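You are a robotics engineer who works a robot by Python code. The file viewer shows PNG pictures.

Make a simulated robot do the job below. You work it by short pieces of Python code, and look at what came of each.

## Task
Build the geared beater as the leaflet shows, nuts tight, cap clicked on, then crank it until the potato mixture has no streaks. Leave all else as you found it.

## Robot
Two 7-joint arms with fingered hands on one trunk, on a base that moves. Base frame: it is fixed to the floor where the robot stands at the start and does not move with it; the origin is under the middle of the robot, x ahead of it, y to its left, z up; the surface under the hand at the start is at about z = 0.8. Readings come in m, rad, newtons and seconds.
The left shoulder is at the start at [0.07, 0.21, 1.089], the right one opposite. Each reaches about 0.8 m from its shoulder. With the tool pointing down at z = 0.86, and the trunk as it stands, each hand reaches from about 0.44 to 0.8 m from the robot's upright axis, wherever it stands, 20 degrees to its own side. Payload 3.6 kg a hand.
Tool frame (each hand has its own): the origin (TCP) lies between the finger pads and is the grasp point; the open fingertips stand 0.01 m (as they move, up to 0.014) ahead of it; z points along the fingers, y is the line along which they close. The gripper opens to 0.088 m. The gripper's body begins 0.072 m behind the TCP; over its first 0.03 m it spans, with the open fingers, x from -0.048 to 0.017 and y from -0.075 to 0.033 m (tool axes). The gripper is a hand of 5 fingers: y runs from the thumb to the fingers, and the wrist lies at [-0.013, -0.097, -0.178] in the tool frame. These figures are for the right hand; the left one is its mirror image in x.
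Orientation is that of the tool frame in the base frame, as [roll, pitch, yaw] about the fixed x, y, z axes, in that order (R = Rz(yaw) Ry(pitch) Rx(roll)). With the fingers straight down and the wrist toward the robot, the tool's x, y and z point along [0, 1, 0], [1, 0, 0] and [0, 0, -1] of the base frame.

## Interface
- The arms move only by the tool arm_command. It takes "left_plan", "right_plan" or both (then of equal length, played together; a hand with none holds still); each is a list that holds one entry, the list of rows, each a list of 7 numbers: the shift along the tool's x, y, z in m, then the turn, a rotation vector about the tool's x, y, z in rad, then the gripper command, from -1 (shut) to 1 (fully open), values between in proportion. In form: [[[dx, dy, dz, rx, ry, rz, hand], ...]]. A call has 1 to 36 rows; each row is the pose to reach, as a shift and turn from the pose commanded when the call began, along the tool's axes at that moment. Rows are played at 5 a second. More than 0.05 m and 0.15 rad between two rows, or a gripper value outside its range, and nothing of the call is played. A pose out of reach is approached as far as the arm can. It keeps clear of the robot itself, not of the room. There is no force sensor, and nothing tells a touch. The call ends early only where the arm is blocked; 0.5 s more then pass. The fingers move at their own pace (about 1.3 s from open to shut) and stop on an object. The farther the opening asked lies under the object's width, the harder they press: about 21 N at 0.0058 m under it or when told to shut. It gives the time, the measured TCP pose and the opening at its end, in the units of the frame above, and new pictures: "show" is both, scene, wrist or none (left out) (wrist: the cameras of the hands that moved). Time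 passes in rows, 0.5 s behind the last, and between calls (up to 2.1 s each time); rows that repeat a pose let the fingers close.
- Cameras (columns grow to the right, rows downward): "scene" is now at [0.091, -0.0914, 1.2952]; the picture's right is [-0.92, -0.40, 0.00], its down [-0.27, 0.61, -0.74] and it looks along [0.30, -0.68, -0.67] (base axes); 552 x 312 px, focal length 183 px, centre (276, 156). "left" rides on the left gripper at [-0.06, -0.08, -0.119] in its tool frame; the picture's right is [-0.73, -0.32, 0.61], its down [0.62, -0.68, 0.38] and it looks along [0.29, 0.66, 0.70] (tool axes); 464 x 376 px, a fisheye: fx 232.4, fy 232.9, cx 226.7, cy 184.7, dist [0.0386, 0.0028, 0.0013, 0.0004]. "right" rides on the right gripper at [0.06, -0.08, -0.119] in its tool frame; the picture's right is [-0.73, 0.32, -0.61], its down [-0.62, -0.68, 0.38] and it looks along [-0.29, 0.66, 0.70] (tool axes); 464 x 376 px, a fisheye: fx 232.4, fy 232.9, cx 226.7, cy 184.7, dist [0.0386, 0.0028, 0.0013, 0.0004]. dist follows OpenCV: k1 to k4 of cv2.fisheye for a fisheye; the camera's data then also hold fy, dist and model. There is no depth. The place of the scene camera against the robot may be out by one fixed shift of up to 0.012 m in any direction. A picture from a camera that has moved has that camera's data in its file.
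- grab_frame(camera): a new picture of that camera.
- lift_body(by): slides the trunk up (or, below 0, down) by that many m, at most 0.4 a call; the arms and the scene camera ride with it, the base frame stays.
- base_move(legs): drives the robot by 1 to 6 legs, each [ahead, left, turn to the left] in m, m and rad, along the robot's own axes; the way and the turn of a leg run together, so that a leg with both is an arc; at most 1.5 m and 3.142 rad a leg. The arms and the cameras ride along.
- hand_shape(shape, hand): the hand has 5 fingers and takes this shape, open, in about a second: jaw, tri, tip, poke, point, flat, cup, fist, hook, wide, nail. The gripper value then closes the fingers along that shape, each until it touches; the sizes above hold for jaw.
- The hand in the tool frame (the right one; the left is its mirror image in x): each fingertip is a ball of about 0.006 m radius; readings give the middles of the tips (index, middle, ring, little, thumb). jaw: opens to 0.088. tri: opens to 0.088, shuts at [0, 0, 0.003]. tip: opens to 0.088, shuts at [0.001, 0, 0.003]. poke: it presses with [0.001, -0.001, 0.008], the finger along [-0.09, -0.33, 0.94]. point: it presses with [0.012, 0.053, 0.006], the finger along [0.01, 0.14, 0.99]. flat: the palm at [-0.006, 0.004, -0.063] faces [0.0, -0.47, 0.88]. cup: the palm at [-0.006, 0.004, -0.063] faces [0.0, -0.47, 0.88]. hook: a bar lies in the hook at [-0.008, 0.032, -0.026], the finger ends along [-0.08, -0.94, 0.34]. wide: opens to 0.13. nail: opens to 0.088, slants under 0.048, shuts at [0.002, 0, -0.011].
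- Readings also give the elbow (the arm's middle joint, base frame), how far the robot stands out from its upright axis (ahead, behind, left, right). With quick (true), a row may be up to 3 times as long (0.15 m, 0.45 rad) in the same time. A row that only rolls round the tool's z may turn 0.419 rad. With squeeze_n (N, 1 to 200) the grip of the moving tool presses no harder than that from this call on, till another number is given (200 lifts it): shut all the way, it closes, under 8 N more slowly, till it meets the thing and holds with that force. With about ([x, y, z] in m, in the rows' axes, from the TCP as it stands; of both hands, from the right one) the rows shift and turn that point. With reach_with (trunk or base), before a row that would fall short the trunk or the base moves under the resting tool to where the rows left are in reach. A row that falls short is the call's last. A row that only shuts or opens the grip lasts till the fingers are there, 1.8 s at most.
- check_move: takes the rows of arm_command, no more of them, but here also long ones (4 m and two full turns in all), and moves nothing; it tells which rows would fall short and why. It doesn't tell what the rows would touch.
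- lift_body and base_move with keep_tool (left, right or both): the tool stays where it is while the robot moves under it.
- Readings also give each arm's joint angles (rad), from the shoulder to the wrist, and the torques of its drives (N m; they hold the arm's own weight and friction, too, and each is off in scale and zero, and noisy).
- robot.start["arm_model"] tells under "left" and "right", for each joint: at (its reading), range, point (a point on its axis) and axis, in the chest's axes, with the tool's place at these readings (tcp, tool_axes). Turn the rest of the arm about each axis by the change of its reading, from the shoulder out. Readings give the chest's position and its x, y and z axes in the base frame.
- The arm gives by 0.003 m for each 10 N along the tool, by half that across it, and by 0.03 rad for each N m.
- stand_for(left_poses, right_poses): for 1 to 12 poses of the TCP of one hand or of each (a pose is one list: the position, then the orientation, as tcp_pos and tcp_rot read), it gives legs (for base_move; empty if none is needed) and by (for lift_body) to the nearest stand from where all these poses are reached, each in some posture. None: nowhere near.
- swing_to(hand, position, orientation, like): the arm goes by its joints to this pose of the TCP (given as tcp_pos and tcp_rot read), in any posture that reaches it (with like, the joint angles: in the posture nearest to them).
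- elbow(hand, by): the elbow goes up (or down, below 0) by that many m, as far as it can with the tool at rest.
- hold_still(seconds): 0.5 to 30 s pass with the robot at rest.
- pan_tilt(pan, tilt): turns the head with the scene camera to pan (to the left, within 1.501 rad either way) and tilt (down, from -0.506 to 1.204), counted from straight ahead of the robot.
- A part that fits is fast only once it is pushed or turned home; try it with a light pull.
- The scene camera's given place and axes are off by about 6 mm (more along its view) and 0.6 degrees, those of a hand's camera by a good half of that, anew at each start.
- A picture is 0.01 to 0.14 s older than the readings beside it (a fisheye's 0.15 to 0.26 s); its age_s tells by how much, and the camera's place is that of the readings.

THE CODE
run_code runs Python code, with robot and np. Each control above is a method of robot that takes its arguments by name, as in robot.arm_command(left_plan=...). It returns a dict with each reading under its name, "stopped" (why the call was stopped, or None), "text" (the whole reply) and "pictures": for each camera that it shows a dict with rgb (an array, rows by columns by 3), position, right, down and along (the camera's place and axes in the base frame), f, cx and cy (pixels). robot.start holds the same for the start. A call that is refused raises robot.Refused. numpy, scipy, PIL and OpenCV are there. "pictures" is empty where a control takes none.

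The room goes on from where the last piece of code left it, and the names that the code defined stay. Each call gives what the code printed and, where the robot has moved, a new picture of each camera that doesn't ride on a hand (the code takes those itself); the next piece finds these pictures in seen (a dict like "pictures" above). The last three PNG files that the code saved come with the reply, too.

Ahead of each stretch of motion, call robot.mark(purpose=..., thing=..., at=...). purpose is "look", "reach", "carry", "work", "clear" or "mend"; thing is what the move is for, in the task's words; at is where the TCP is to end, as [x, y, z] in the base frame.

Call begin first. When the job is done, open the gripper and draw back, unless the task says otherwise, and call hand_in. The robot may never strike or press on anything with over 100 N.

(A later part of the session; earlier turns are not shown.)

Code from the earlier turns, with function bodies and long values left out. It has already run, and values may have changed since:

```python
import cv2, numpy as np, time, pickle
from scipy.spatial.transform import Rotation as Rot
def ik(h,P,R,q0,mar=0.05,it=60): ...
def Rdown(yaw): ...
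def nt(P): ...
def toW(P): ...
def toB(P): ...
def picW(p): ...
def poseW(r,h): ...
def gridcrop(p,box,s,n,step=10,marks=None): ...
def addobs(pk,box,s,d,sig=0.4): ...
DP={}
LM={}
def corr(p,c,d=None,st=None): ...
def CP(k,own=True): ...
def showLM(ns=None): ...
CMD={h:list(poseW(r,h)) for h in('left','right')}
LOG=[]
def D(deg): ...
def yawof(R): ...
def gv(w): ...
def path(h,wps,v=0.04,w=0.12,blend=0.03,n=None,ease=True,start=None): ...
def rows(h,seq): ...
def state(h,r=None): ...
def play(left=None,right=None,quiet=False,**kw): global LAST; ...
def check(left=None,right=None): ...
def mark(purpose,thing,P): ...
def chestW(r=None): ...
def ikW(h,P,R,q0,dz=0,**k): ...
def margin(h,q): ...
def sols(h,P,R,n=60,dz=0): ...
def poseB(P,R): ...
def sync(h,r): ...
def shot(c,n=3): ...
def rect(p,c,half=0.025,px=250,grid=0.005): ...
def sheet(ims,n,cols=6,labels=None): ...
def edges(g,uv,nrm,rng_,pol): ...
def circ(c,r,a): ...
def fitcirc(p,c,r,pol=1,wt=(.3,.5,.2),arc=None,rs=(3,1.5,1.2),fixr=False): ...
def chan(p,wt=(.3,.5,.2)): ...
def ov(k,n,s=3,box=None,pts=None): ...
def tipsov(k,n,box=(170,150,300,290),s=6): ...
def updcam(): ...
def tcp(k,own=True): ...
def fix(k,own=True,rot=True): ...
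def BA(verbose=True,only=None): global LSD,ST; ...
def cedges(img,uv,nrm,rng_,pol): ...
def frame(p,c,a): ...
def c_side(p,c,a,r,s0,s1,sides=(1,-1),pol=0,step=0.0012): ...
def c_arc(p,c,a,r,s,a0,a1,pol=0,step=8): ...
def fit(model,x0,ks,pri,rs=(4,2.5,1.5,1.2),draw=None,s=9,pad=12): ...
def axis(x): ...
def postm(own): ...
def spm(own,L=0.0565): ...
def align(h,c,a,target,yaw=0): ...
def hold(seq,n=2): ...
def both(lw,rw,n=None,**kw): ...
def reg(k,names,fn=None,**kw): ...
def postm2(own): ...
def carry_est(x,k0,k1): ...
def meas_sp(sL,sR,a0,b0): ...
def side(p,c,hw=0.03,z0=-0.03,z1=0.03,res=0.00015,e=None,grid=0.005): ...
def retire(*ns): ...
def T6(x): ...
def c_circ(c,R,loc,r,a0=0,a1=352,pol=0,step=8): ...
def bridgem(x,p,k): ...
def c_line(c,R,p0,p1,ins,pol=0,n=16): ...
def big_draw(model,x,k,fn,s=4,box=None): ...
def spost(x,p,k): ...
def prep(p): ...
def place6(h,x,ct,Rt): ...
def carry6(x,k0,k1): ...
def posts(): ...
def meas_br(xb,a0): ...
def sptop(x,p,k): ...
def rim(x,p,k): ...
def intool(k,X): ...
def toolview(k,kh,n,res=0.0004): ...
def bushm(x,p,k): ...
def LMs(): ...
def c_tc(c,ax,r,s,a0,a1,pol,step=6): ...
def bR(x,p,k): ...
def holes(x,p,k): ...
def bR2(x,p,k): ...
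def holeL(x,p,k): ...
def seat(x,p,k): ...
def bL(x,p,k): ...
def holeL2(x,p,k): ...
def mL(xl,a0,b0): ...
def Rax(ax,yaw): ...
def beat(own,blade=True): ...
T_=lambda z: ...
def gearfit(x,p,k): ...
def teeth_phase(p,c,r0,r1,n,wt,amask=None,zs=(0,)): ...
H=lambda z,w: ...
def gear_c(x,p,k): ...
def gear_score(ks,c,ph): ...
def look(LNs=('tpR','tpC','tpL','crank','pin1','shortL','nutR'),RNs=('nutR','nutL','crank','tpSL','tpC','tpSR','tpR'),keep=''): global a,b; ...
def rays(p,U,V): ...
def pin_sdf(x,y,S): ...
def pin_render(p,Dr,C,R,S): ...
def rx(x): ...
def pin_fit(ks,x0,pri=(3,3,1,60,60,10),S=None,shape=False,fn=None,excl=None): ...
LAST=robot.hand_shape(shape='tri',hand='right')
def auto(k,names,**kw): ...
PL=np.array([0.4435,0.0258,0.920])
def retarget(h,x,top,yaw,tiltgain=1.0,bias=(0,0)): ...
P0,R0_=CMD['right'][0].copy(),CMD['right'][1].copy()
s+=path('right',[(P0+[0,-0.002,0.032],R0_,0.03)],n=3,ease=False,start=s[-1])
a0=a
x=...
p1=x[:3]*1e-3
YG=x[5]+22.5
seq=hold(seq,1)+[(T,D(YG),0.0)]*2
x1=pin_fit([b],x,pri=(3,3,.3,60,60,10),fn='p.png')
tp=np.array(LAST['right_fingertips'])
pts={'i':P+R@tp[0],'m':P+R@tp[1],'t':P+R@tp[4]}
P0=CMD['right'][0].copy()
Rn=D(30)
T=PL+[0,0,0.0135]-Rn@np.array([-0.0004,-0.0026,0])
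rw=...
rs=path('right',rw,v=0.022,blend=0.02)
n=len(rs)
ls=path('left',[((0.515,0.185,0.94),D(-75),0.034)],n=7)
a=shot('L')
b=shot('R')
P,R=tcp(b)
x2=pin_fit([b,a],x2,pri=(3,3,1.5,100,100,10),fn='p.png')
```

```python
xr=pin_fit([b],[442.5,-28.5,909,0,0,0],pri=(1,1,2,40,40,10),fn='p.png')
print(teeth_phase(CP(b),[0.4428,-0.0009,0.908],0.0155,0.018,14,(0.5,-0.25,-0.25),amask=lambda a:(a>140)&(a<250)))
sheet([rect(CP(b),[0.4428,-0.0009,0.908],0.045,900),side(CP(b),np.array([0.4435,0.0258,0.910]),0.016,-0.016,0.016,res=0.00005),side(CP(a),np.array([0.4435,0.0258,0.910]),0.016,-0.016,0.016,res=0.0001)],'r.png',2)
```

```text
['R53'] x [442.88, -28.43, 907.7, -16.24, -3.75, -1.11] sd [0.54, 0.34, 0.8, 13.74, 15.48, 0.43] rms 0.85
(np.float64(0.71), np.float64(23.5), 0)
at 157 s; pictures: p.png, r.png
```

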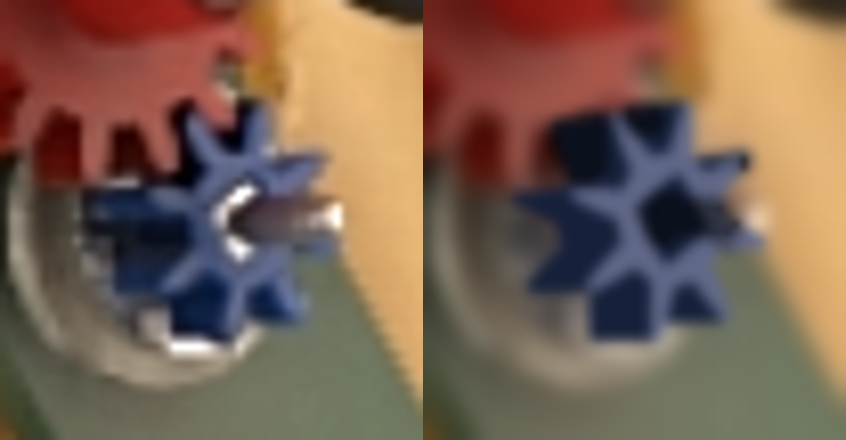

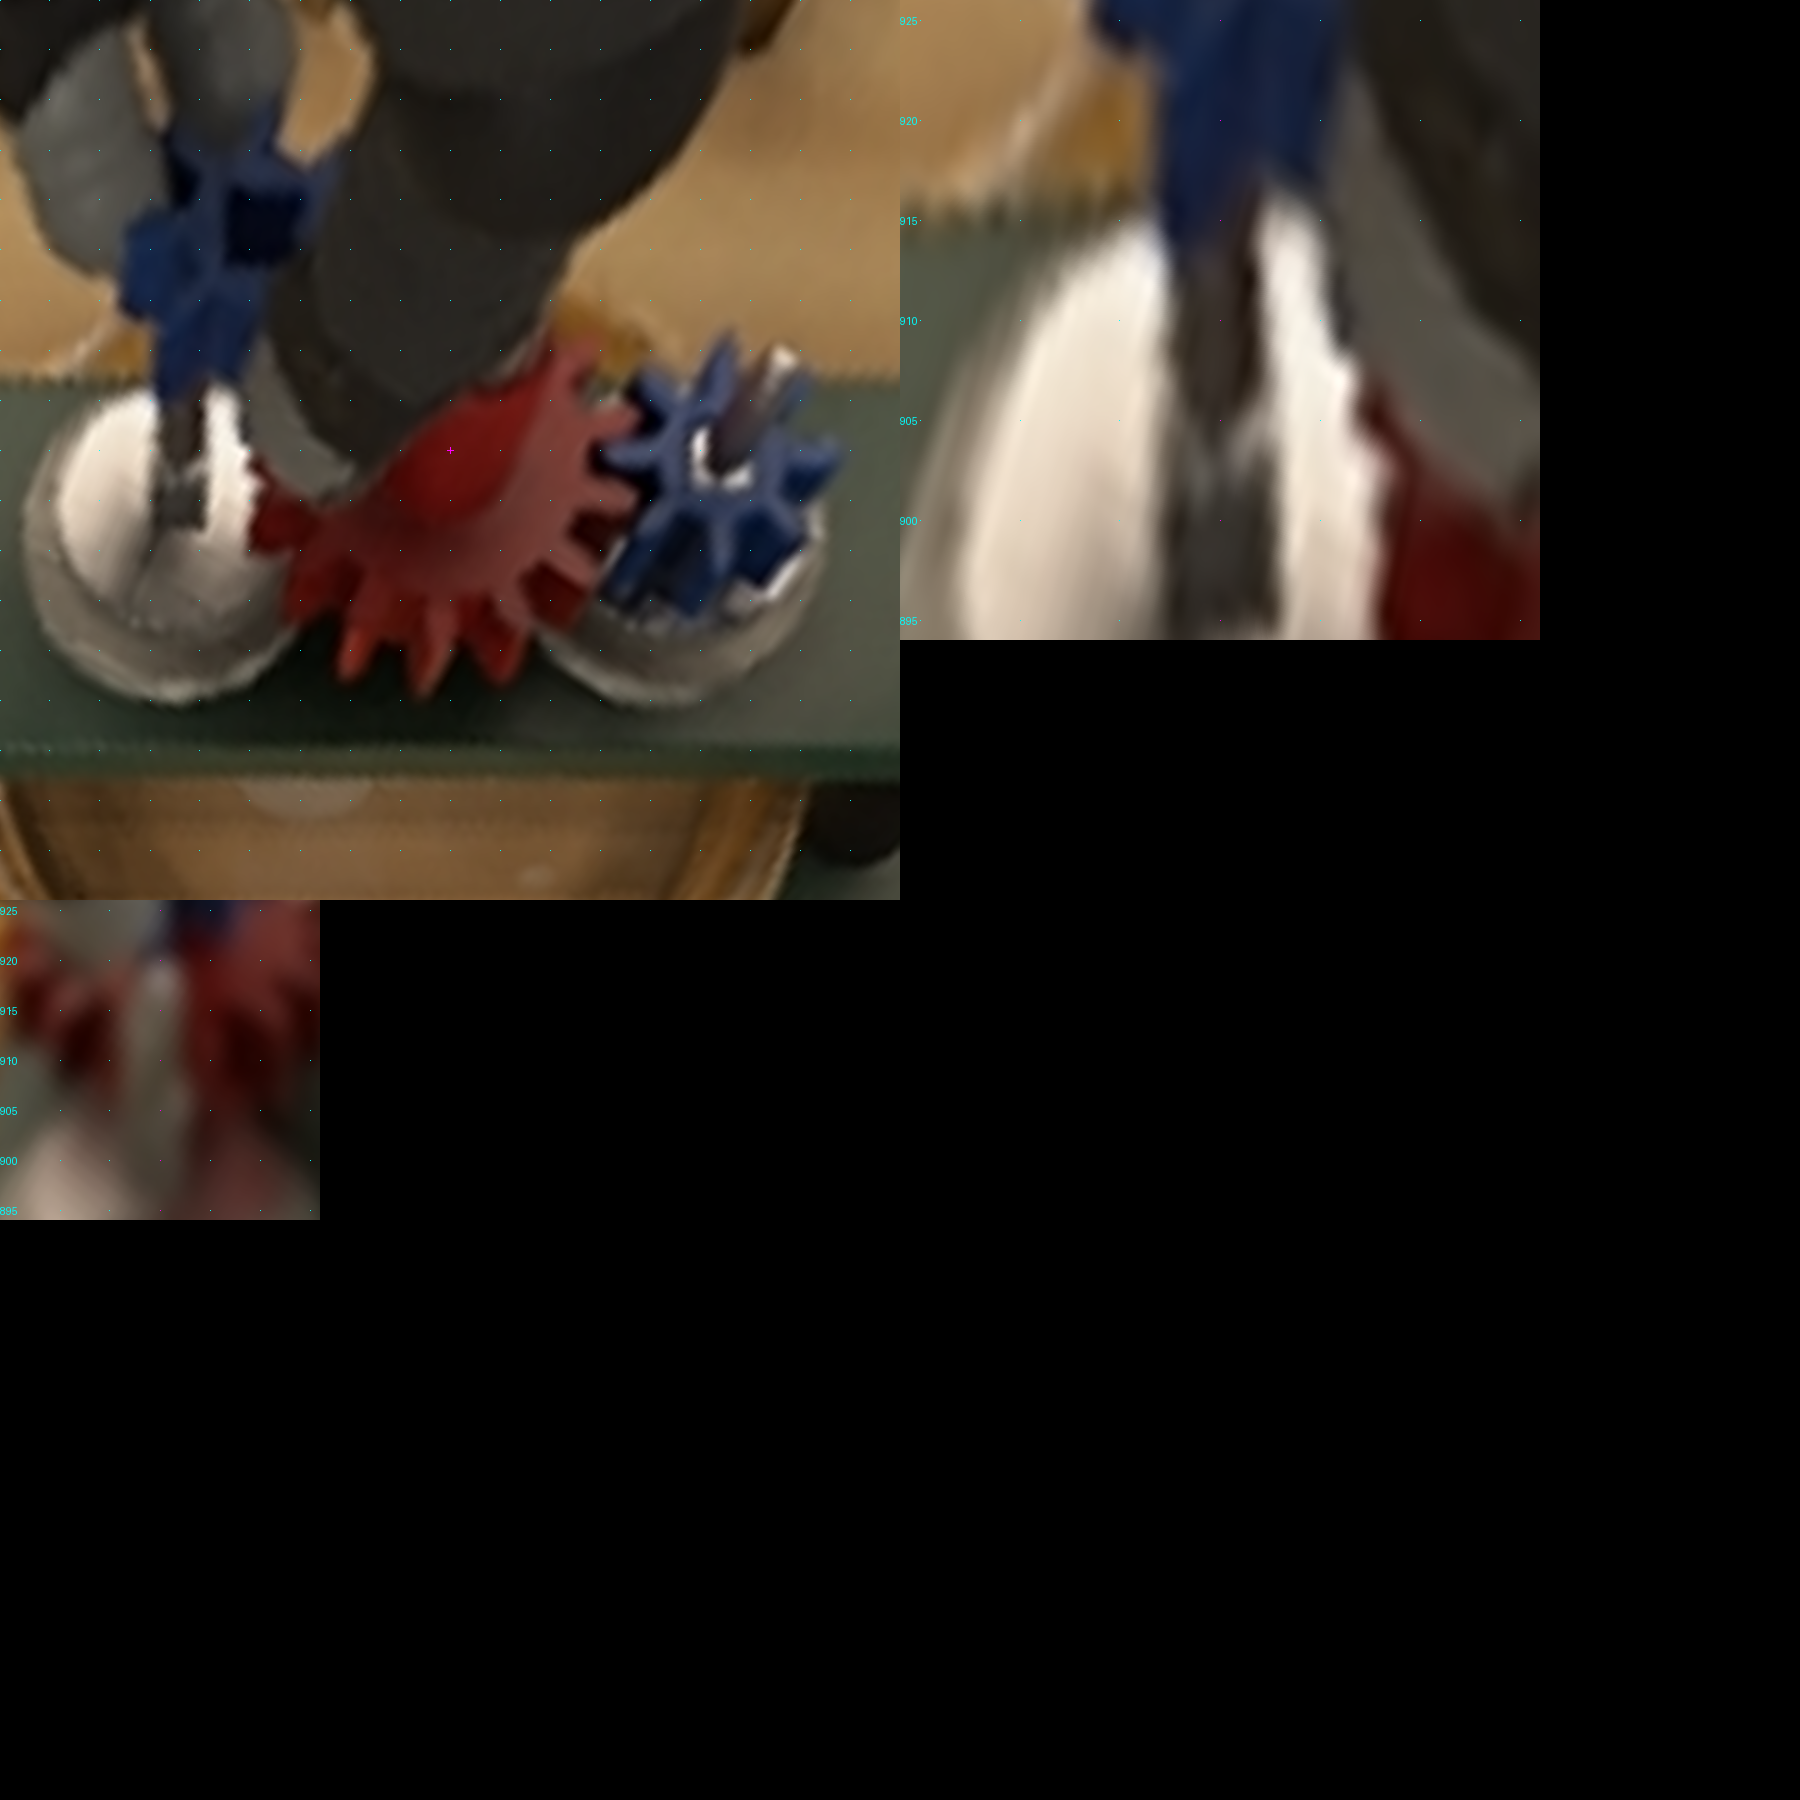

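```python
fix(b)
T1,R1=retarget('right',x2,[PL[0]+0.0002,PL[1],0.9332],0.0,tiltgain=0.7,bias=(-10,-20))
mark('carry','blue pinion',T1)
play(right=hold(path('right',[(T1,R1,None)],n=3),2))
print(LAST['right_fingertips'])
a0=a;a=shot('L');b=shot('R'); DP[a]=DP[a0].copy()
LNS=['tpC','crank','nutL','shortL']
reg(a,LNS); reg(b,['nutL','tpL','tpSL','shortR','crank','shortL'])
P,R=tcp(b); x3=np.r_[(P+R@[-0.0012,-0.0027,-0.0006])*1e3,0,-20,0]
x3=pin_fit([b,a],x3,pri=(3,3,1.,100,100,10));x3=pin_fit([b,a],x3,pri=(3,3,1.,100,100,10),fn='p.png'); print(intool(b,x3[:3]*1e-3), np.round(P*1e3,1),yawof(R))
sheet([side(CP(b),np.array([0.4435,0.0258,0.920]),0.02,-0.025,0.025,res=0.00007),side(CP(a),np.array([0.4435,0.0258,0.920]),0.02,-0.025,0.025,res=0.00007)],'r.png',2)
```

```text
fix R53 [-0.1 -5.  -1.1] [-4.9  1.1  4.1]
r: at [445.5  29.7 931.1] yaw 32.3 meas-cmd [ 0.2  1.5 -1.5] rot [ 4. -5. -7.] w 11.7 q [1.593, 0.394, -2.016, 2.007, 0.716, -0.965, 1.431]
[[0.0079, 0.0092, 0.0022], [-0.007, 0.0127, 0.0027], [-0.0211, -0.0035, -0.0528], [-0.0316, -0.0045, -0.0581], [-0.0001, -0.0154, 0.0024]]
reg L53 4 [-0.4 -1.1  0.3 -1.4 -0.1 -0.8] rms 0.05 []
reg R54 4 [ 0.2  0.1 -0.2 -0.  -0.3  0.9] rms 0.09 []
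['R54', 'L53'] x [444.11, 28.64, 932.11, 17.89, -61.54, -0.15] sd [0.28, 0.1, 0.32, 17.32, 23.96, 0.64] rms 0.63
['R54', 'L53'] x [444.08, 28.63, 932.12, 18.74, -64.62, -0.11] sd [0.27, 0.1, 0.32, 17.36, 23.98, 0.64] rms 0.63
[-1.3 -2.6 -0.6] [445.6  31.1 931.5] 32.32119881582025
at 158 s; pictures: scene, p.png, r.png
```

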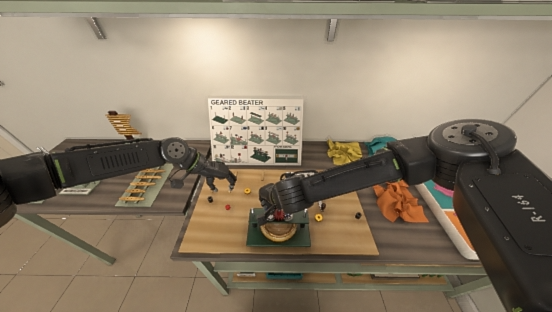

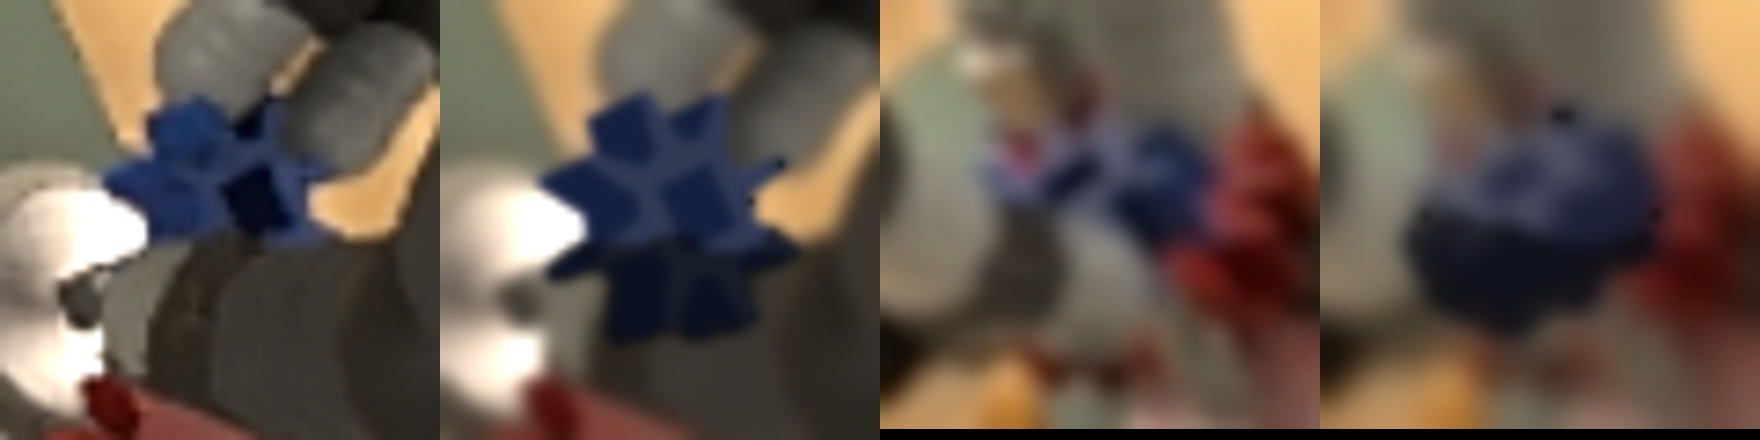

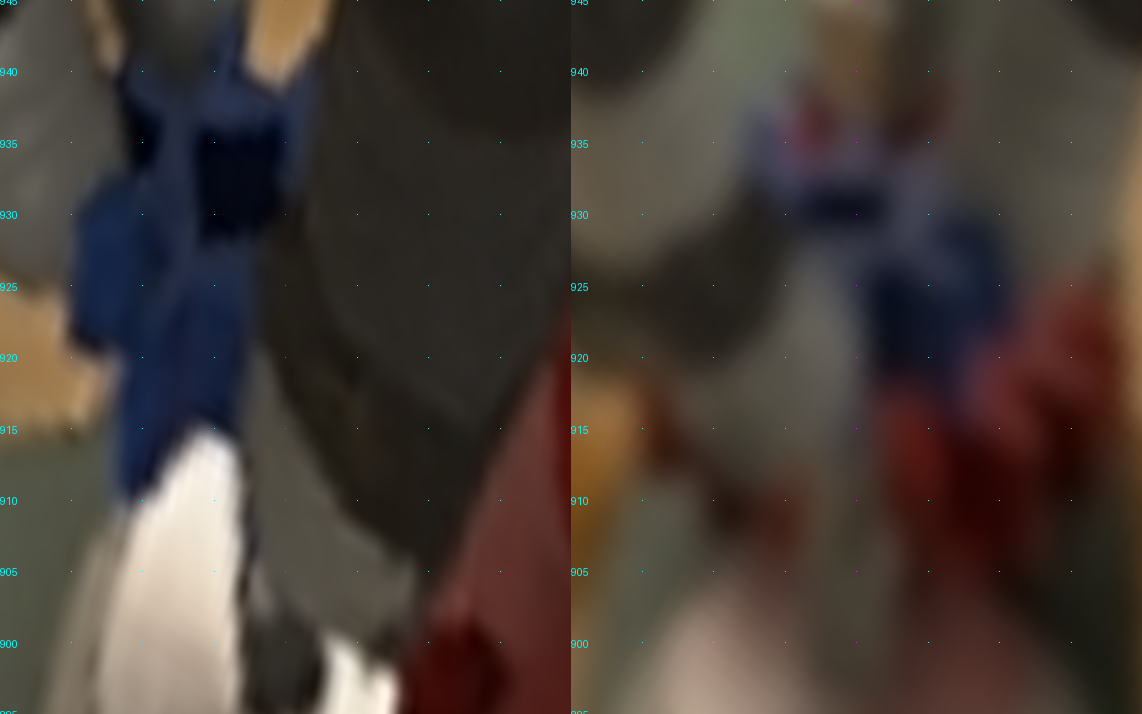

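```python
fix(b)
T1=CMD['right'][0]+np.array([-0.0007,-0.0026,-0.0005]); R1=CMD['right'][1]
mark('carry','blue pinion',T1)
play(right=hold(path('right',[(T1,R1,None)],n=2,ease=False),2))
print(LAST['right_fingertips'])
a0=a;a=shot('L');b=shot('R'); DP[a]=DP[a0].copy()
reg(a,LNS); reg(b,['nutL','tpL','tpSL','shortR','crank','shortL'])
P,R=tcp(b); x3=np.r_[(P+R@[-0.0012,-0.0027,-0.0006])*1e3,0,-20,0]
x3=pin_fit([b,a],x3,pri=(3,3,1.,100,100,10));x3=pin_fit([b,a],x3,pri=(3,3,1.,100,100,10),fn='p.png'); print(intool(b,x3[:3]*1e-3), np.round(P*1e3,1),yawof(R))
sheet([side(CP(b),np.array([0.4435,0.0258,0.920]),0.02,-0.025,0.025,res=0.00007),side(CP(a),np.array([0.4435,0.0258,0.920]),0.02,-0.025,0.025,res=0.00007)],'r.png',2)
```

```text
fix R54 [ 0.2  2.9 -1.1] [ 4.8 -6.  -7.1]
r: at [446.   28.7 931. ] yaw 32.3 meas-cmd [1.1 0.2 0. ] rot [-1.  1. -1.] w 11.7 q [1.592, 0.403, -2.018, 2.014, 0.71, -0.965, 1.431]
[[0.0079, 0.0092, 0.0022], [-0.007, 0.0127, 0.0027], [-0.0211, -0.0035, -0.0528], [-0.0316, -0.0045, -0.0581], [-0.0001, -0.0154, 0.0024]]
reg L54 4 [-0.4 -1.2  0.3 -1.6 -0.1 -0.4] rms 0.06 []
reg R55 4 [ 0.8  0.2 -1.1  1.   0.5  0.8] rms 0.10 []
['R55', 'L54'] x [443.52, 25.8, 930.66, 49.25, -65.04, 0.06] sd [0.31, 0.1, 0.35, 15.71, 22.47, 0.57] rms 0.70
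['R55', 'L54'] x [443.62, 25.79, 930.5, 51.39, -66.95, 0.13] sd [0.31, 0.09, 0.37, 15.27, 23.59, 0.56] rms 0.70
[-1.5 -2.5 -0.2] [444.9  28.4 930.3] 32.28306019634654
at 159 s; pictures: scene, p.png, r.png
```

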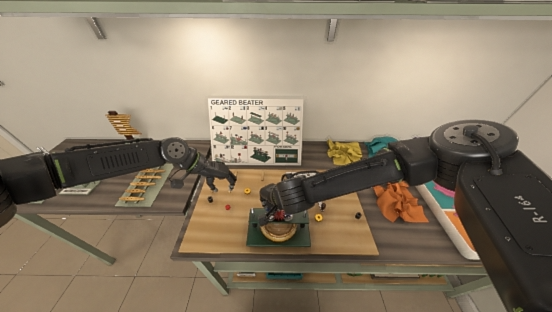

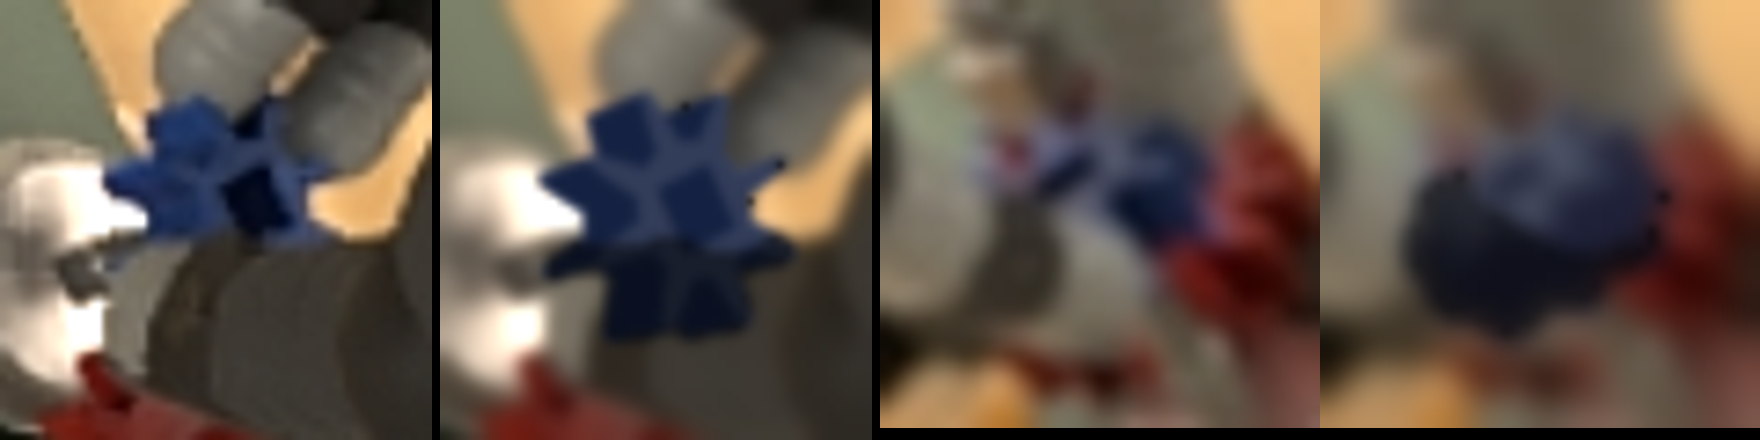

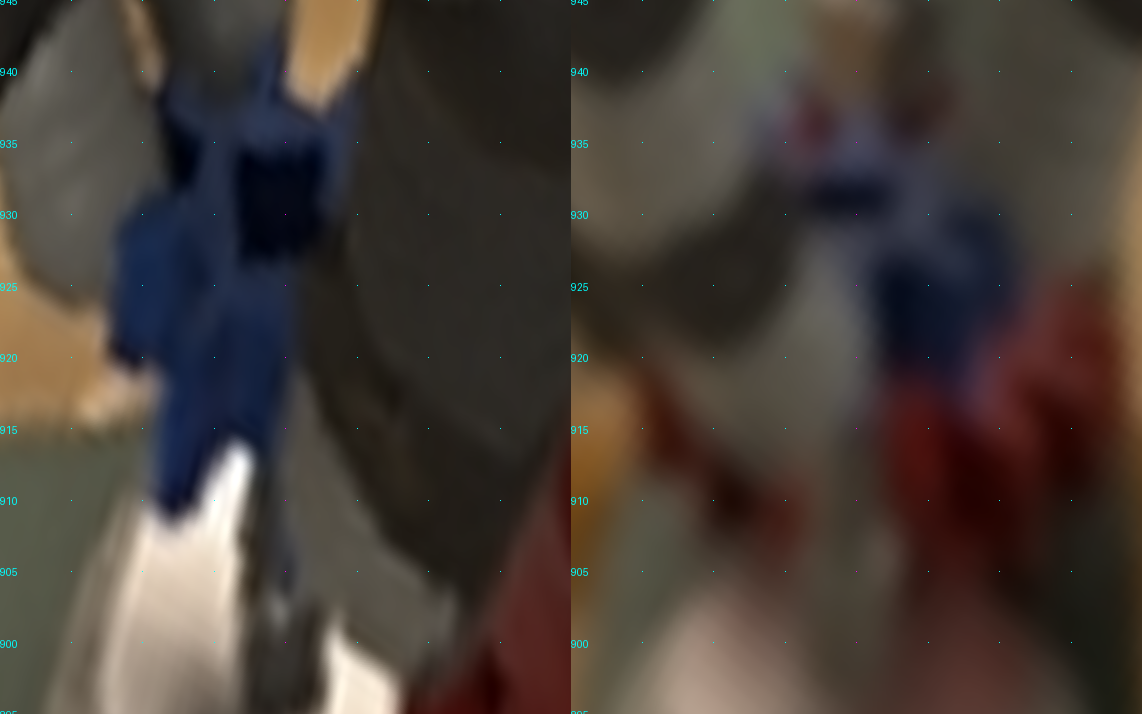

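```python
fix(b)
T2=CMD['right'][0]+np.array([-0.0005,-0.0001,-0.0118]); R1=CMD['right'][1]
mark('carry','blue pinion',T2)
play(right=hold(path('right',[(T2,R1,None)],n=4),2))
print(LAST['right_fingertips'])
a0=a;a=shot('L');b=shot('R'); DP[a]=DP[a0].copy()
reg(a,LNS); reg(b,['nutL','tpL','tpSL','shortR','crank','shortL'])
P,R=tcp(b); x3=np.r_[(P+R@[-0.0012,-0.0027,-0.0006])*1e3,0,-20,0]
x3=pin_fit([b,a],x3,pri=(3,3,1.,100,100,10));x3=pin_fit([b,a],x3,pri=(3,3,1.,100,100,10),fn='p.png'); print(intool(b,x3[:3]*1e-3), np.round(P*1e3,1),yawof(R))
sheet([ov(a,None,8,(220,0,330,110),{}),ov(b,None,8,(150,185,260,295),{})],'z.png',2)
```

```text
fix R55 [ 0.1 -0.2 -0.7] [ 0.5 -0.6 -0.7]
r: at [445.5  28.5 920.2] yaw 32.3 meas-cmd [1.1 0.2 1.7] rot [-1.  1. -0.] w 11.7 q [1.562, 0.396, -2.025, 1.995, 0.681, -0.958, 1.436]
[[0.0079, 0.0092, 0.0022], [-0.007, 0.0127, 0.0027], [-0.0211, -0.0035, -0.0528], [-0.0316, -0.0045, -0.0581], [-0.0001, -0.0154, 0.0024]]
reg L55 4 [-0.4 -1.2  0.3 -1.4 -0.1 -0.7] rms 0.06 []
reg R56 4 [ 0.1 -0.3  0.2 -0.1 -0.2  0.8] rms 0.13 []
['R56', 'L55'] x [443.77, 25.97, 919.22, 43.46, 29.04, 1.23] sd [0.36, 0.16, 0.39, 31.01, 35.64, 1.05] rms 0.54
['R56', 'L55'] x [443.94, 25.93, 919.12, 48.94, 45.63, 1.5] sd [0.37, 0.16, 0.38, 28.32, 34.92, 0.98] rms 0.53
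[-1.5 -2.4 -0.2] [445.1  28.5 918.9] 32.35971264708244
at 161 s; pictures: scene, p.png, z.png
```

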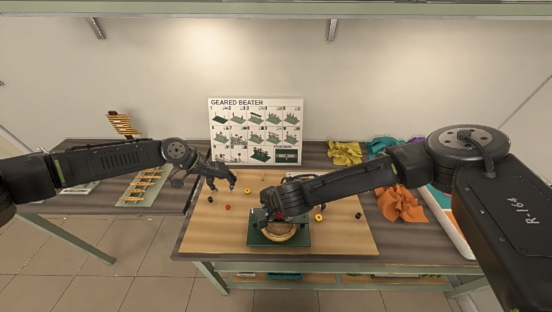

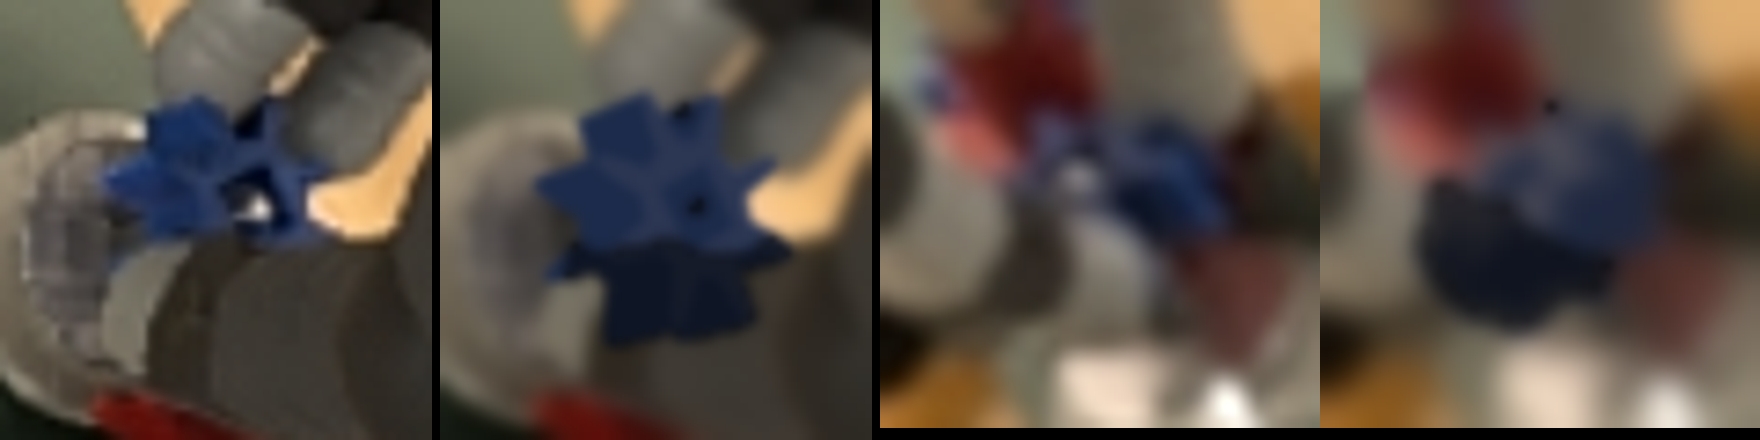

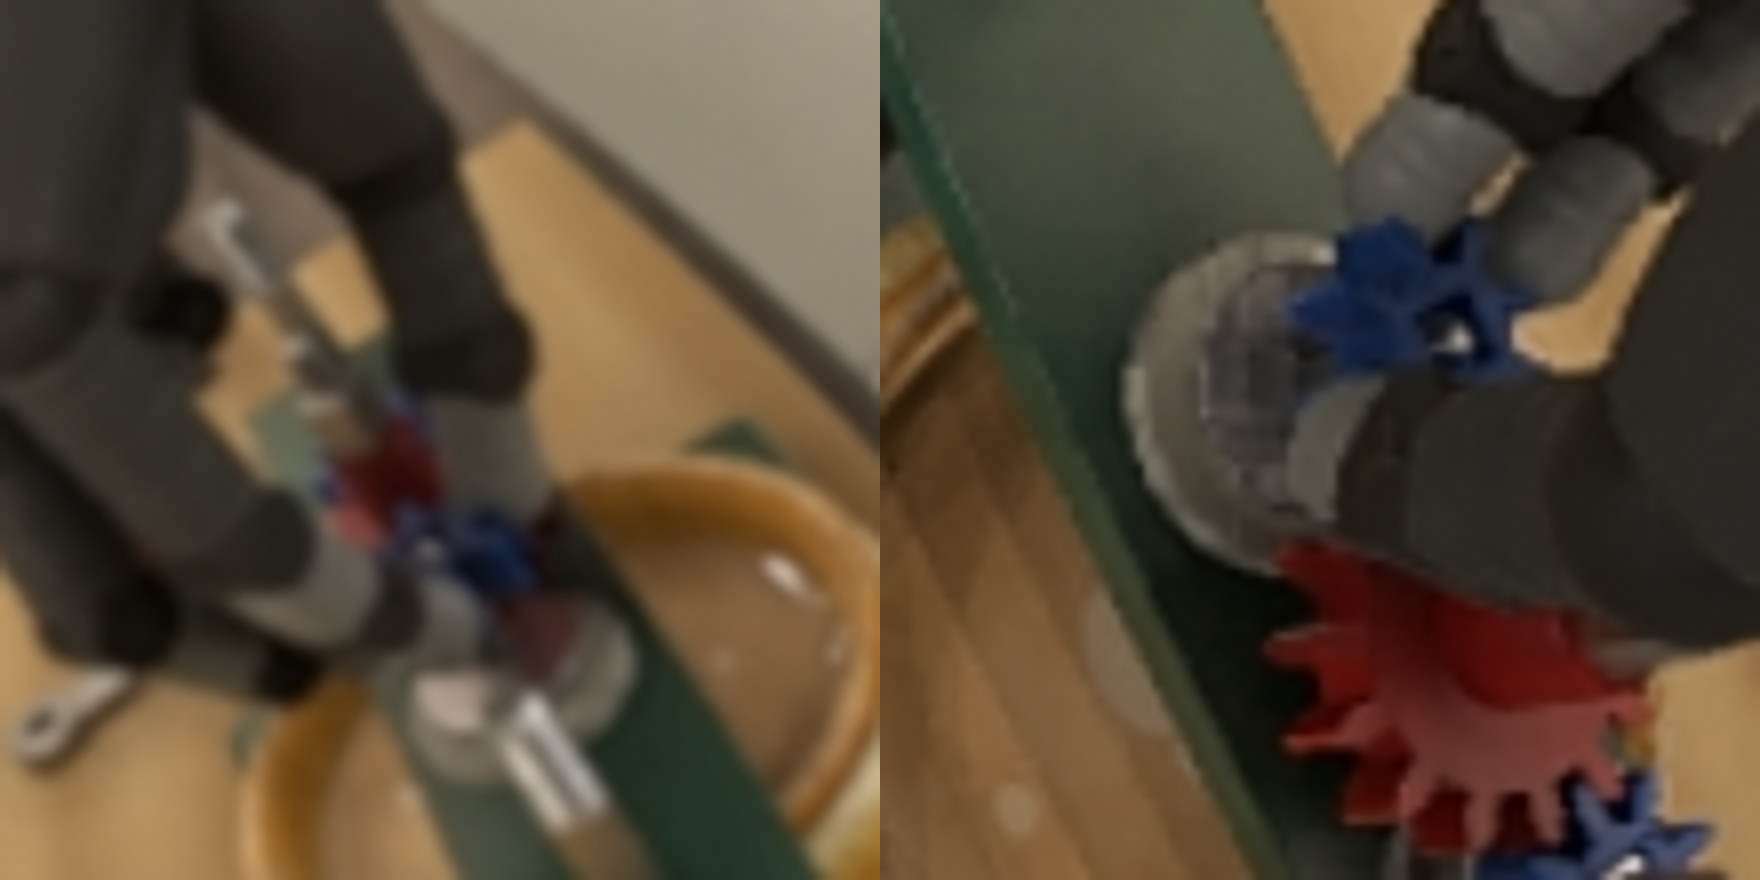

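```python
fix(b)
P0=CMD['right'][0].copy(); R1=Rot.from_euler('z',-0.5,degrees=True).as_matrix()@CMD['right'][1]
T2=P0+np.array([-0.0003,0.0002,-0.0058])
mark('carry','blue pinion',T2)
s=hold(path('right',[(T2,R1,None)],n=3),1)
play(right=s); print(LAST['right_fingertips'])
b1=shot('R')
T3=T2+[0.012,0,0.045]
mark('clear','blue pinion',T3)
s=[(T2+[0,0,0.0005],R1,0.021),(T2+[0,0,0.004],R1,0.024)]
s+=path('right',[(T2+[0.001,0.001,0.026],R1,0.026),(T3,D(38),0.028)],n=4,start=s[-1],blend=0.01)
play(right=hold(s,1))
a0=a;a=shot('L');b=shot('R'); DP[a]=DP[a0].copy()
reg(a,LNS); reg(b,['nutL','tpL','tpSL','shortR','crank','shortL','nutR'])
xl=pin_fit([b,a],[443.3,26.2,908.5,0,0,0],pri=(1.5,1.5,4,40,40,10),fn='p.png')
sheet([ov(b1,None,5,(150,185,260,295),{}),ov(a,None,6,(230,20,330,120),{}),ov(b,None,5,(130,190,260,320),{})],'z.png',3)
```

```text
fix R56 [0.7 0.2 0.4] [0.1 0.6 1.3]
r: at [444.5  29.3 914.1] yaw 32.3 meas-cmd [-0.3  0.7  1. ] rot [-1.  1.  7.] w 11.7 q [1.548, 0.396, -2.028, 1.988, 0.663, -0.956, 1.44]
[[0.0079, 0.0092, 0.0022], [-0.007, 0.0127, 0.0027], [-0.0211, -0.0035, -0.0528], [-0.0316, -0.0045, -0.0581], [-0.0001, -0.0154, 0.0024]]
r: at [455.3  29.3 958. ] yaw 38.2 meas-cmd [-1.5  0.6 -0.1] rot [-6.  3.  3.] w 26.5 q [1.686, 0.428, -2.018, 2.018, 0.815, -0.871, 1.295]
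reg L56 4 [-0.4 -1.1  0.3 -1.6  0.  -0.4] rms 0.06 []
reg R58 5 [ 0.6  0.5 -1.1  1.1  0.   0.5] rms 0.10 []
['R58', 'L56'] x [442.71, 25.73, 907.53, -17.74, -3.54, 0.28] sd [0.14, 0.1, 0.21, 14.49, 16.92, 0.51] rms 0.76
at 164 s; pictures: scene, p.png, z.png
```

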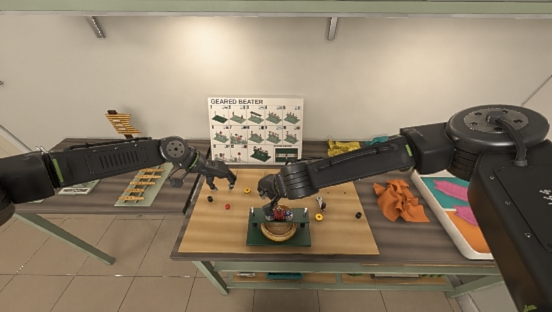

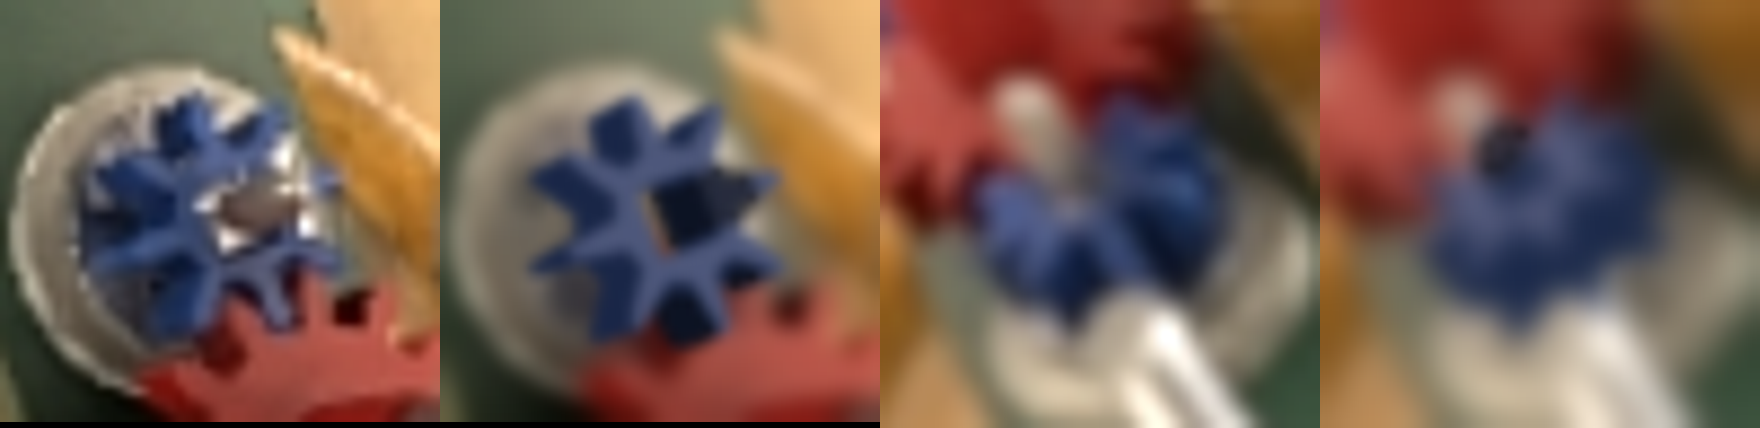

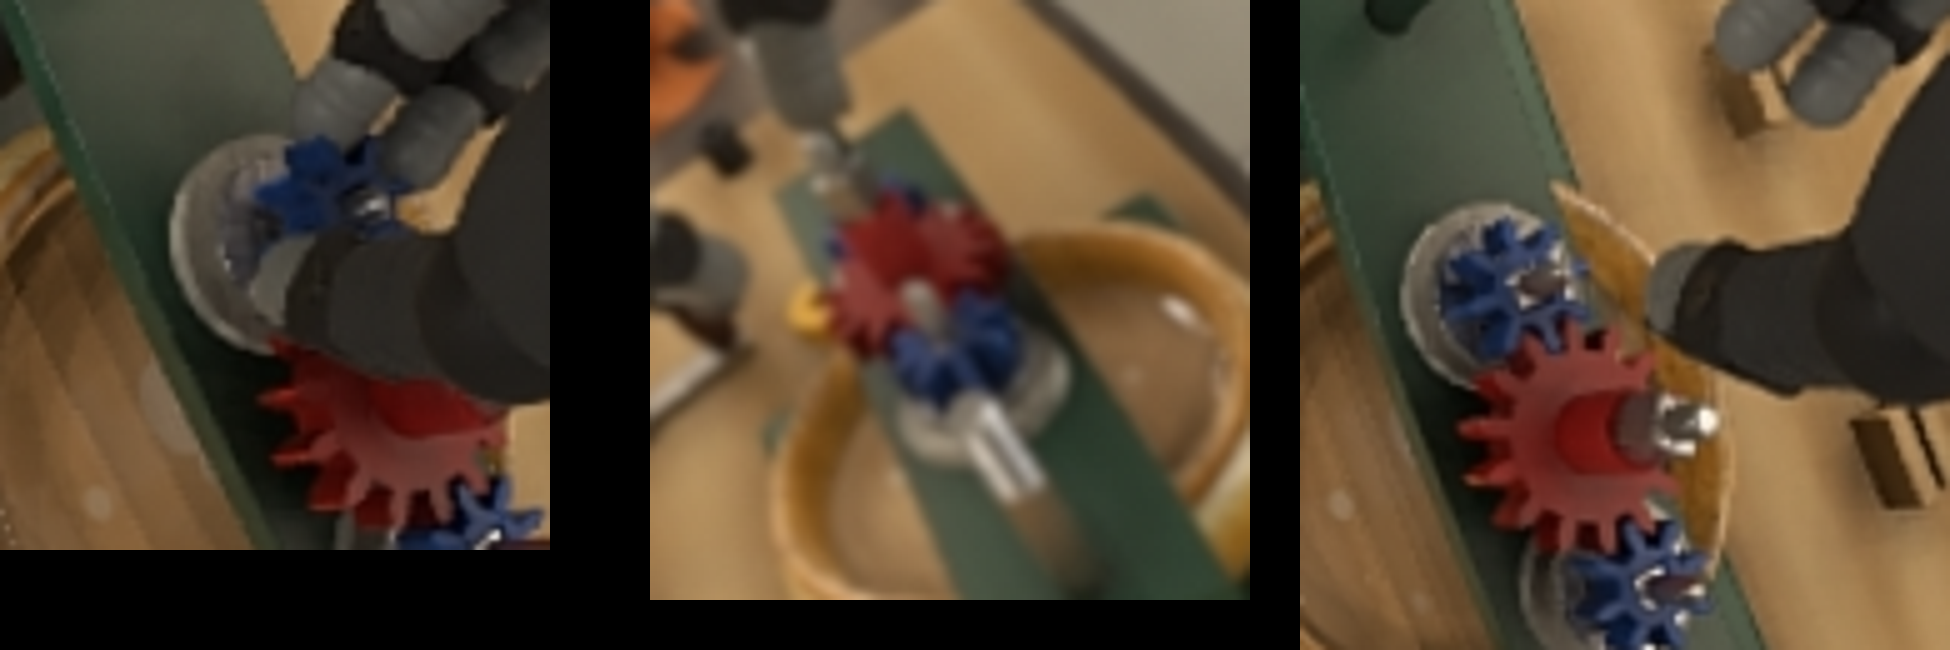

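```python
for i in range(0,16):
    r=LOG[i]['r']
    print(i,'t',r.get('t'),*[ '%s %s yaw %.0f w %.1f |'%(h[0],np.round(poseW(r,h)[0]*1e3,1),yawof(poseW(r,h)[1]),r[h+'_width']*1e3) for h in ['left','right']])
```

```text
0 t 17.3 l [ 538.7  202.7 1049.6] yaw -65 w 50.1 | r [ 541.1 -239.9 1019.7] yaw 65 w 86.3 |
1 t 19.1 l [587.9 272.3 898.3] yaw -45 w 39.8 | r [ 589.4 -267.6  893.9] yaw 45 w 38.3 |
2 t 23.1 l [587.9 269.9 860.7] yaw -45 w 8.6 | r [ 590.2 -269.1  860.8] yaw 45 w 10.0 |
3 t 26.0 l [445.9  81.4 995.6] yaw -65 w 8.0 | r [443.5 -80.7 998.4] yaw 65 w 10.1 |
4 t 27.4 l [442.3  79.1 984.2] yaw -65 w 8.0 | r [443.8 -84.8 984.4] yaw 65 w 10.2 |
5 t 28.9 l [442.2  78.3 983.1] yaw -65 w 8.0 | r [442.3 -81.7 982. ] yaw 65 w 10.1 |
6 t 30.2 l [441.9  78.6 975.9] yaw -65 w 8.0 | r [443.1 -80.3 975.6] yaw 65 w 10.1 |
7 t 32.4 l [442.4  76.7 888.3] yaw -65 w 9.8 | r [441.9 -80.2 887.2] yaw 65 w 10.1 |
8 t 34.1 l [444.4  78.6 887.8] yaw -65 w 32.4 | r [442.2 -80.8 887.4] yaw 65 w 31.6 |
9 t 37.7 l [675.6 127.6 863.4] yaw -0 w 66.7 | r [ 439.  -155.9  972.7] yaw 65 w 54.2 |
10 t 41.7 l [673.4 128.1 825.9] yaw 0 w 31.2 | r [ 439.1 -155.9  972.6] yaw 65 w 54.2 |
11 t 45.1 l [444.1   0.4 948.4] yaw 0 w 30.8 | r [ 449.  -190.   926.6] yaw 70 w 54.2 |
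12 t 46.6 l [444.8  -0.8 940.8] yaw -2 w 30.7 | r [ 448.9 -190.1  926.4] yaw 70 w 54.2 |
13 t 47.7 l [448.2  -1.1 939.4] yaw 0 w 30.7 | r [ 448.9 -190.   926.4] yaw 70 w 54.2 |
14 t 49.0 l [446.7  -0.3 930.3] yaw -0 w 30.5 | r [ 448.9 -190.1  926.4] yaw 70 w 54.2 |
15 t 51.3 l [444.5  -2.2 885.6] yaw -0 w 30.5 | r [ 448.9 -190.   926.4] yaw 70 w 54.2 |
at 164 s; pictures: none, as the robot has not moved
```

```python
fix(a);fix(b)
sL=LM['shortL'].copy(); sR=LM['shortR'].copy()
lw=[(sL+[0,-0.005,0.05],D(-48),0.034),(sL+[0,0,0.011],D(-45),0.034)]
rw=[((0.492,0.0,0.965),D(42),0.034),((0.49,-0.2,0.94),D(45),None),(sR+[0,0.003,0.045],None,None),(sR+[0,0,0.011],None,None)]
sq=both(lw,rw,v=0.035,blend=0.025); print(len(sq['left']))
check(**sq)
mark('reach','short spacers',sR+[0,0,0.011])
play(**hold(sq,2))
a=shot('L');b=shot('R')
reg(a,['tpC','tpL','tpSL','crank','nutL','cap']); reg(b,['nutL','tpL','tpSL','tpC','tpR','crank','nutR'])
sheet([ov(a,None,2),ov(b,None,2)],'ab.png',2)
```

```text
fix L56 [-2.  -2.  -0.9] [-4.1  0.1  5.2]
fix R58 [-1.4  1.2 -0.5] [-4.1  6.1  2.6]
13
every row is in reach
left fingertips at the last pose, as now bent (base frame): [[0.484, -0.316, 0.84], [0.496, -0.31, 0.841], [0.497, -0.278, 0.891], [0.505, -0.273, 0.896], [0.471, -0.271, 0.841]]
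right fingertips at the last pose, as now bent (base frame): [[0.248, -0.78, 0.841], [0.255, -0.793, 0.841], [0.237, -0.817, 0.892], [0.24, -0.826, 0.897], [0.214, -0.805, 0.842]]
l: at [548.1 263.6 845.3] yaw -45.0 meas-cmd [ 1.6 -0.8  1.7] rot [ 4.  5. -0.] w 31.0 q [1.414, 0.922, -2.028, 1.452, 1.911, -0.379, -0.538]
r: at [ 484.2 -291.2  843.7] yaw 45.0 meas-cmd [-0.6 -0.8  0.4] rot [-0. -4. -0.] w 32.1 q [1.468, 1.155, -2.138, 1.696, 1.77, -0.298, -0.475]
reg L57 2 [-0.5 -0.1 -0.3  0.2  0.5 -0.9] rms 0.04 []
reg R59 5 [-0.9 -0.5 -0.  -0.3  0.5  0.4] rms 0.19 []
at 168 s; pictures: scene, ab.png
```

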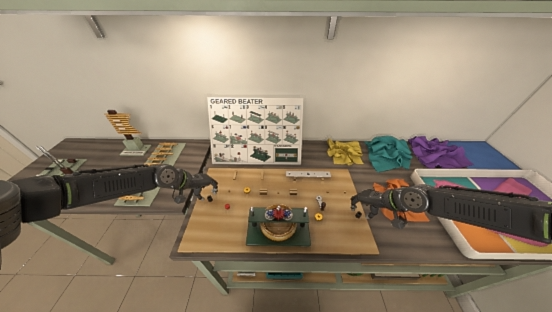

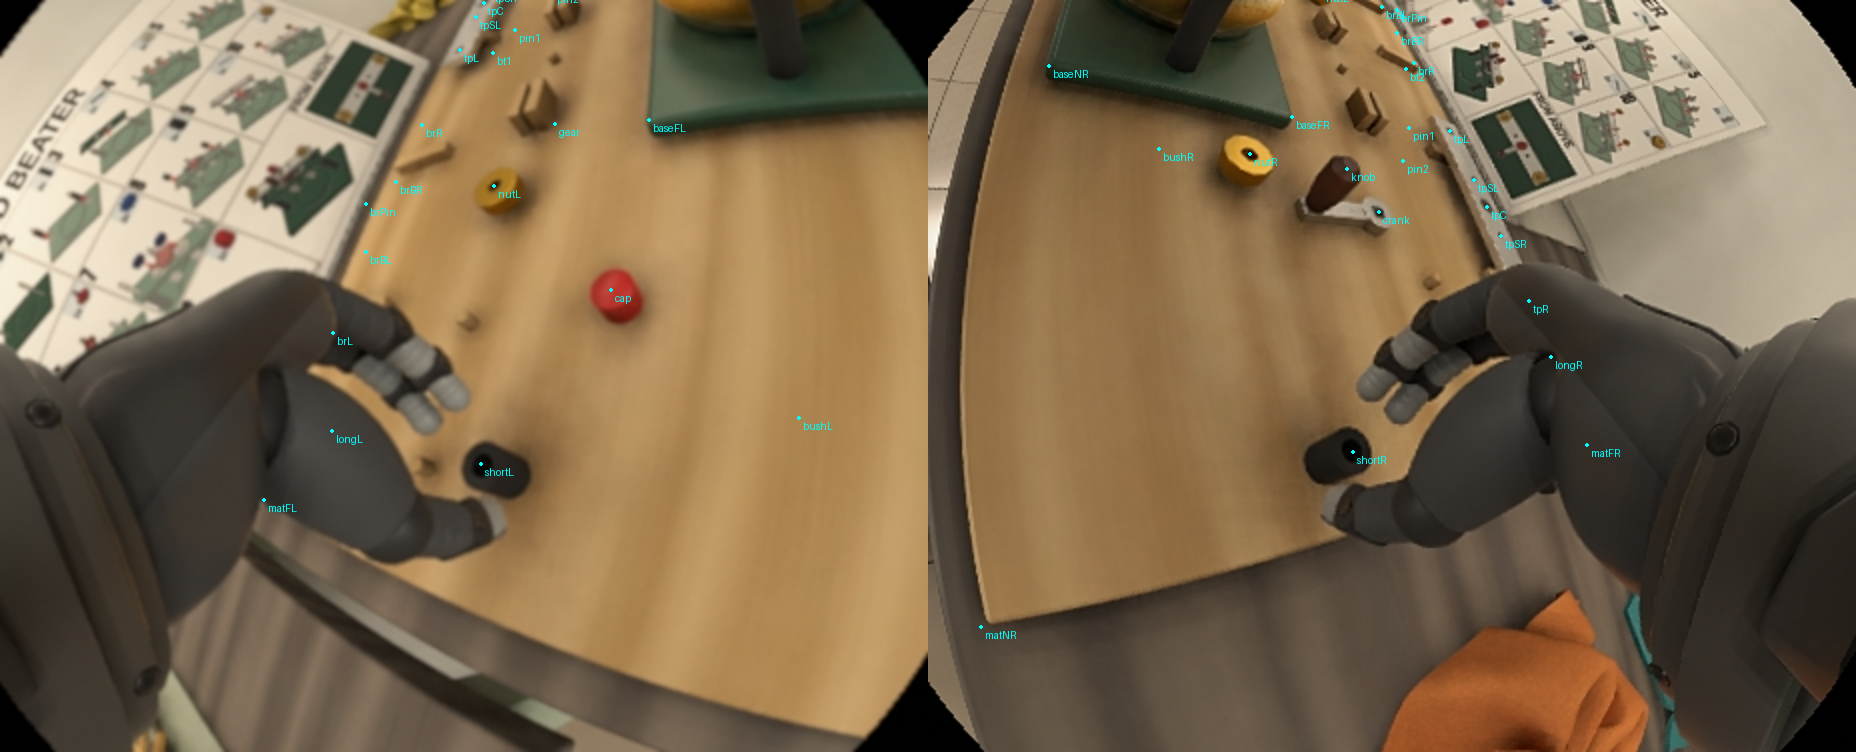

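```python
def ssp_free(x,p,k):
    c=x[:3]*1e-3; a_=axis(x[3:5]); r=x[5]*1e-3; L=x[6]*1e-3
    return c_side(p,c,a_,r,0.001,0.019,pol=1)+c_arc(p,c,a_,r,0,-75,75,1)+c_arc(p,c,a_,r,L,105,255,1)+c_arc(p,c,a_,x[7]*1e-3,L,0,352,1)
dr=[]
xsL=fit(ssp_free,[*(sL[:2]*1e3),811.5,0,0,8.7,21,4.3],[a],[3,3,.3,2,2,1,2,1],draw=dr)
xsR=fit(ssp_free,[*(sR[:2]*1e3),811.3,0,0,8.7,21,4.3],[b],[3,3,.3,2,2,1,2,1],draw=dr)
sheet(dr,'d.png',2)
print(intool(a,xsL[:3]*1e-3),intool(b,xsR[:3]*1e-3))
print(LAST['left_fingertips'],LAST['right_fingertips'])
```

```text
x [546.65 264.91 811.5   -0.     0.01   9.04  20.31   4.5 ] sd [0.25 0.07 0.3  2.   1.94 0.07 0.31 0.1 ] med 0.05 n 86/86
  x [ 485.52 -289.74  811.31   -0.09    0.04    9.05   20.13    4.63] sd [0.28 0.08 0.3  1.99 1.97 0.08 0.31 0.13] med 0.10 n 77/82
[-0.5 -0.2 34.1] [ 0.7  1.7 31.8]
[[-0.0074, 0.0231, 0.0041], [0.0066, 0.0232, 0.0028], [0.0222, -0.006, -0.0474], [0.0309, -0.0083, -0.0517], [0.0009, -0.0228, 0.0029]] [[0.0083, 0.023, 0.0041], [-0.0067, 0.0238, 0.0046], [-0.0213, -0.0057, -0.0476], [-0.0299, -0.0073, -0.0527], [0.0002, -0.0235, 0.0022]]
at 168 s; pictures: d.png
```

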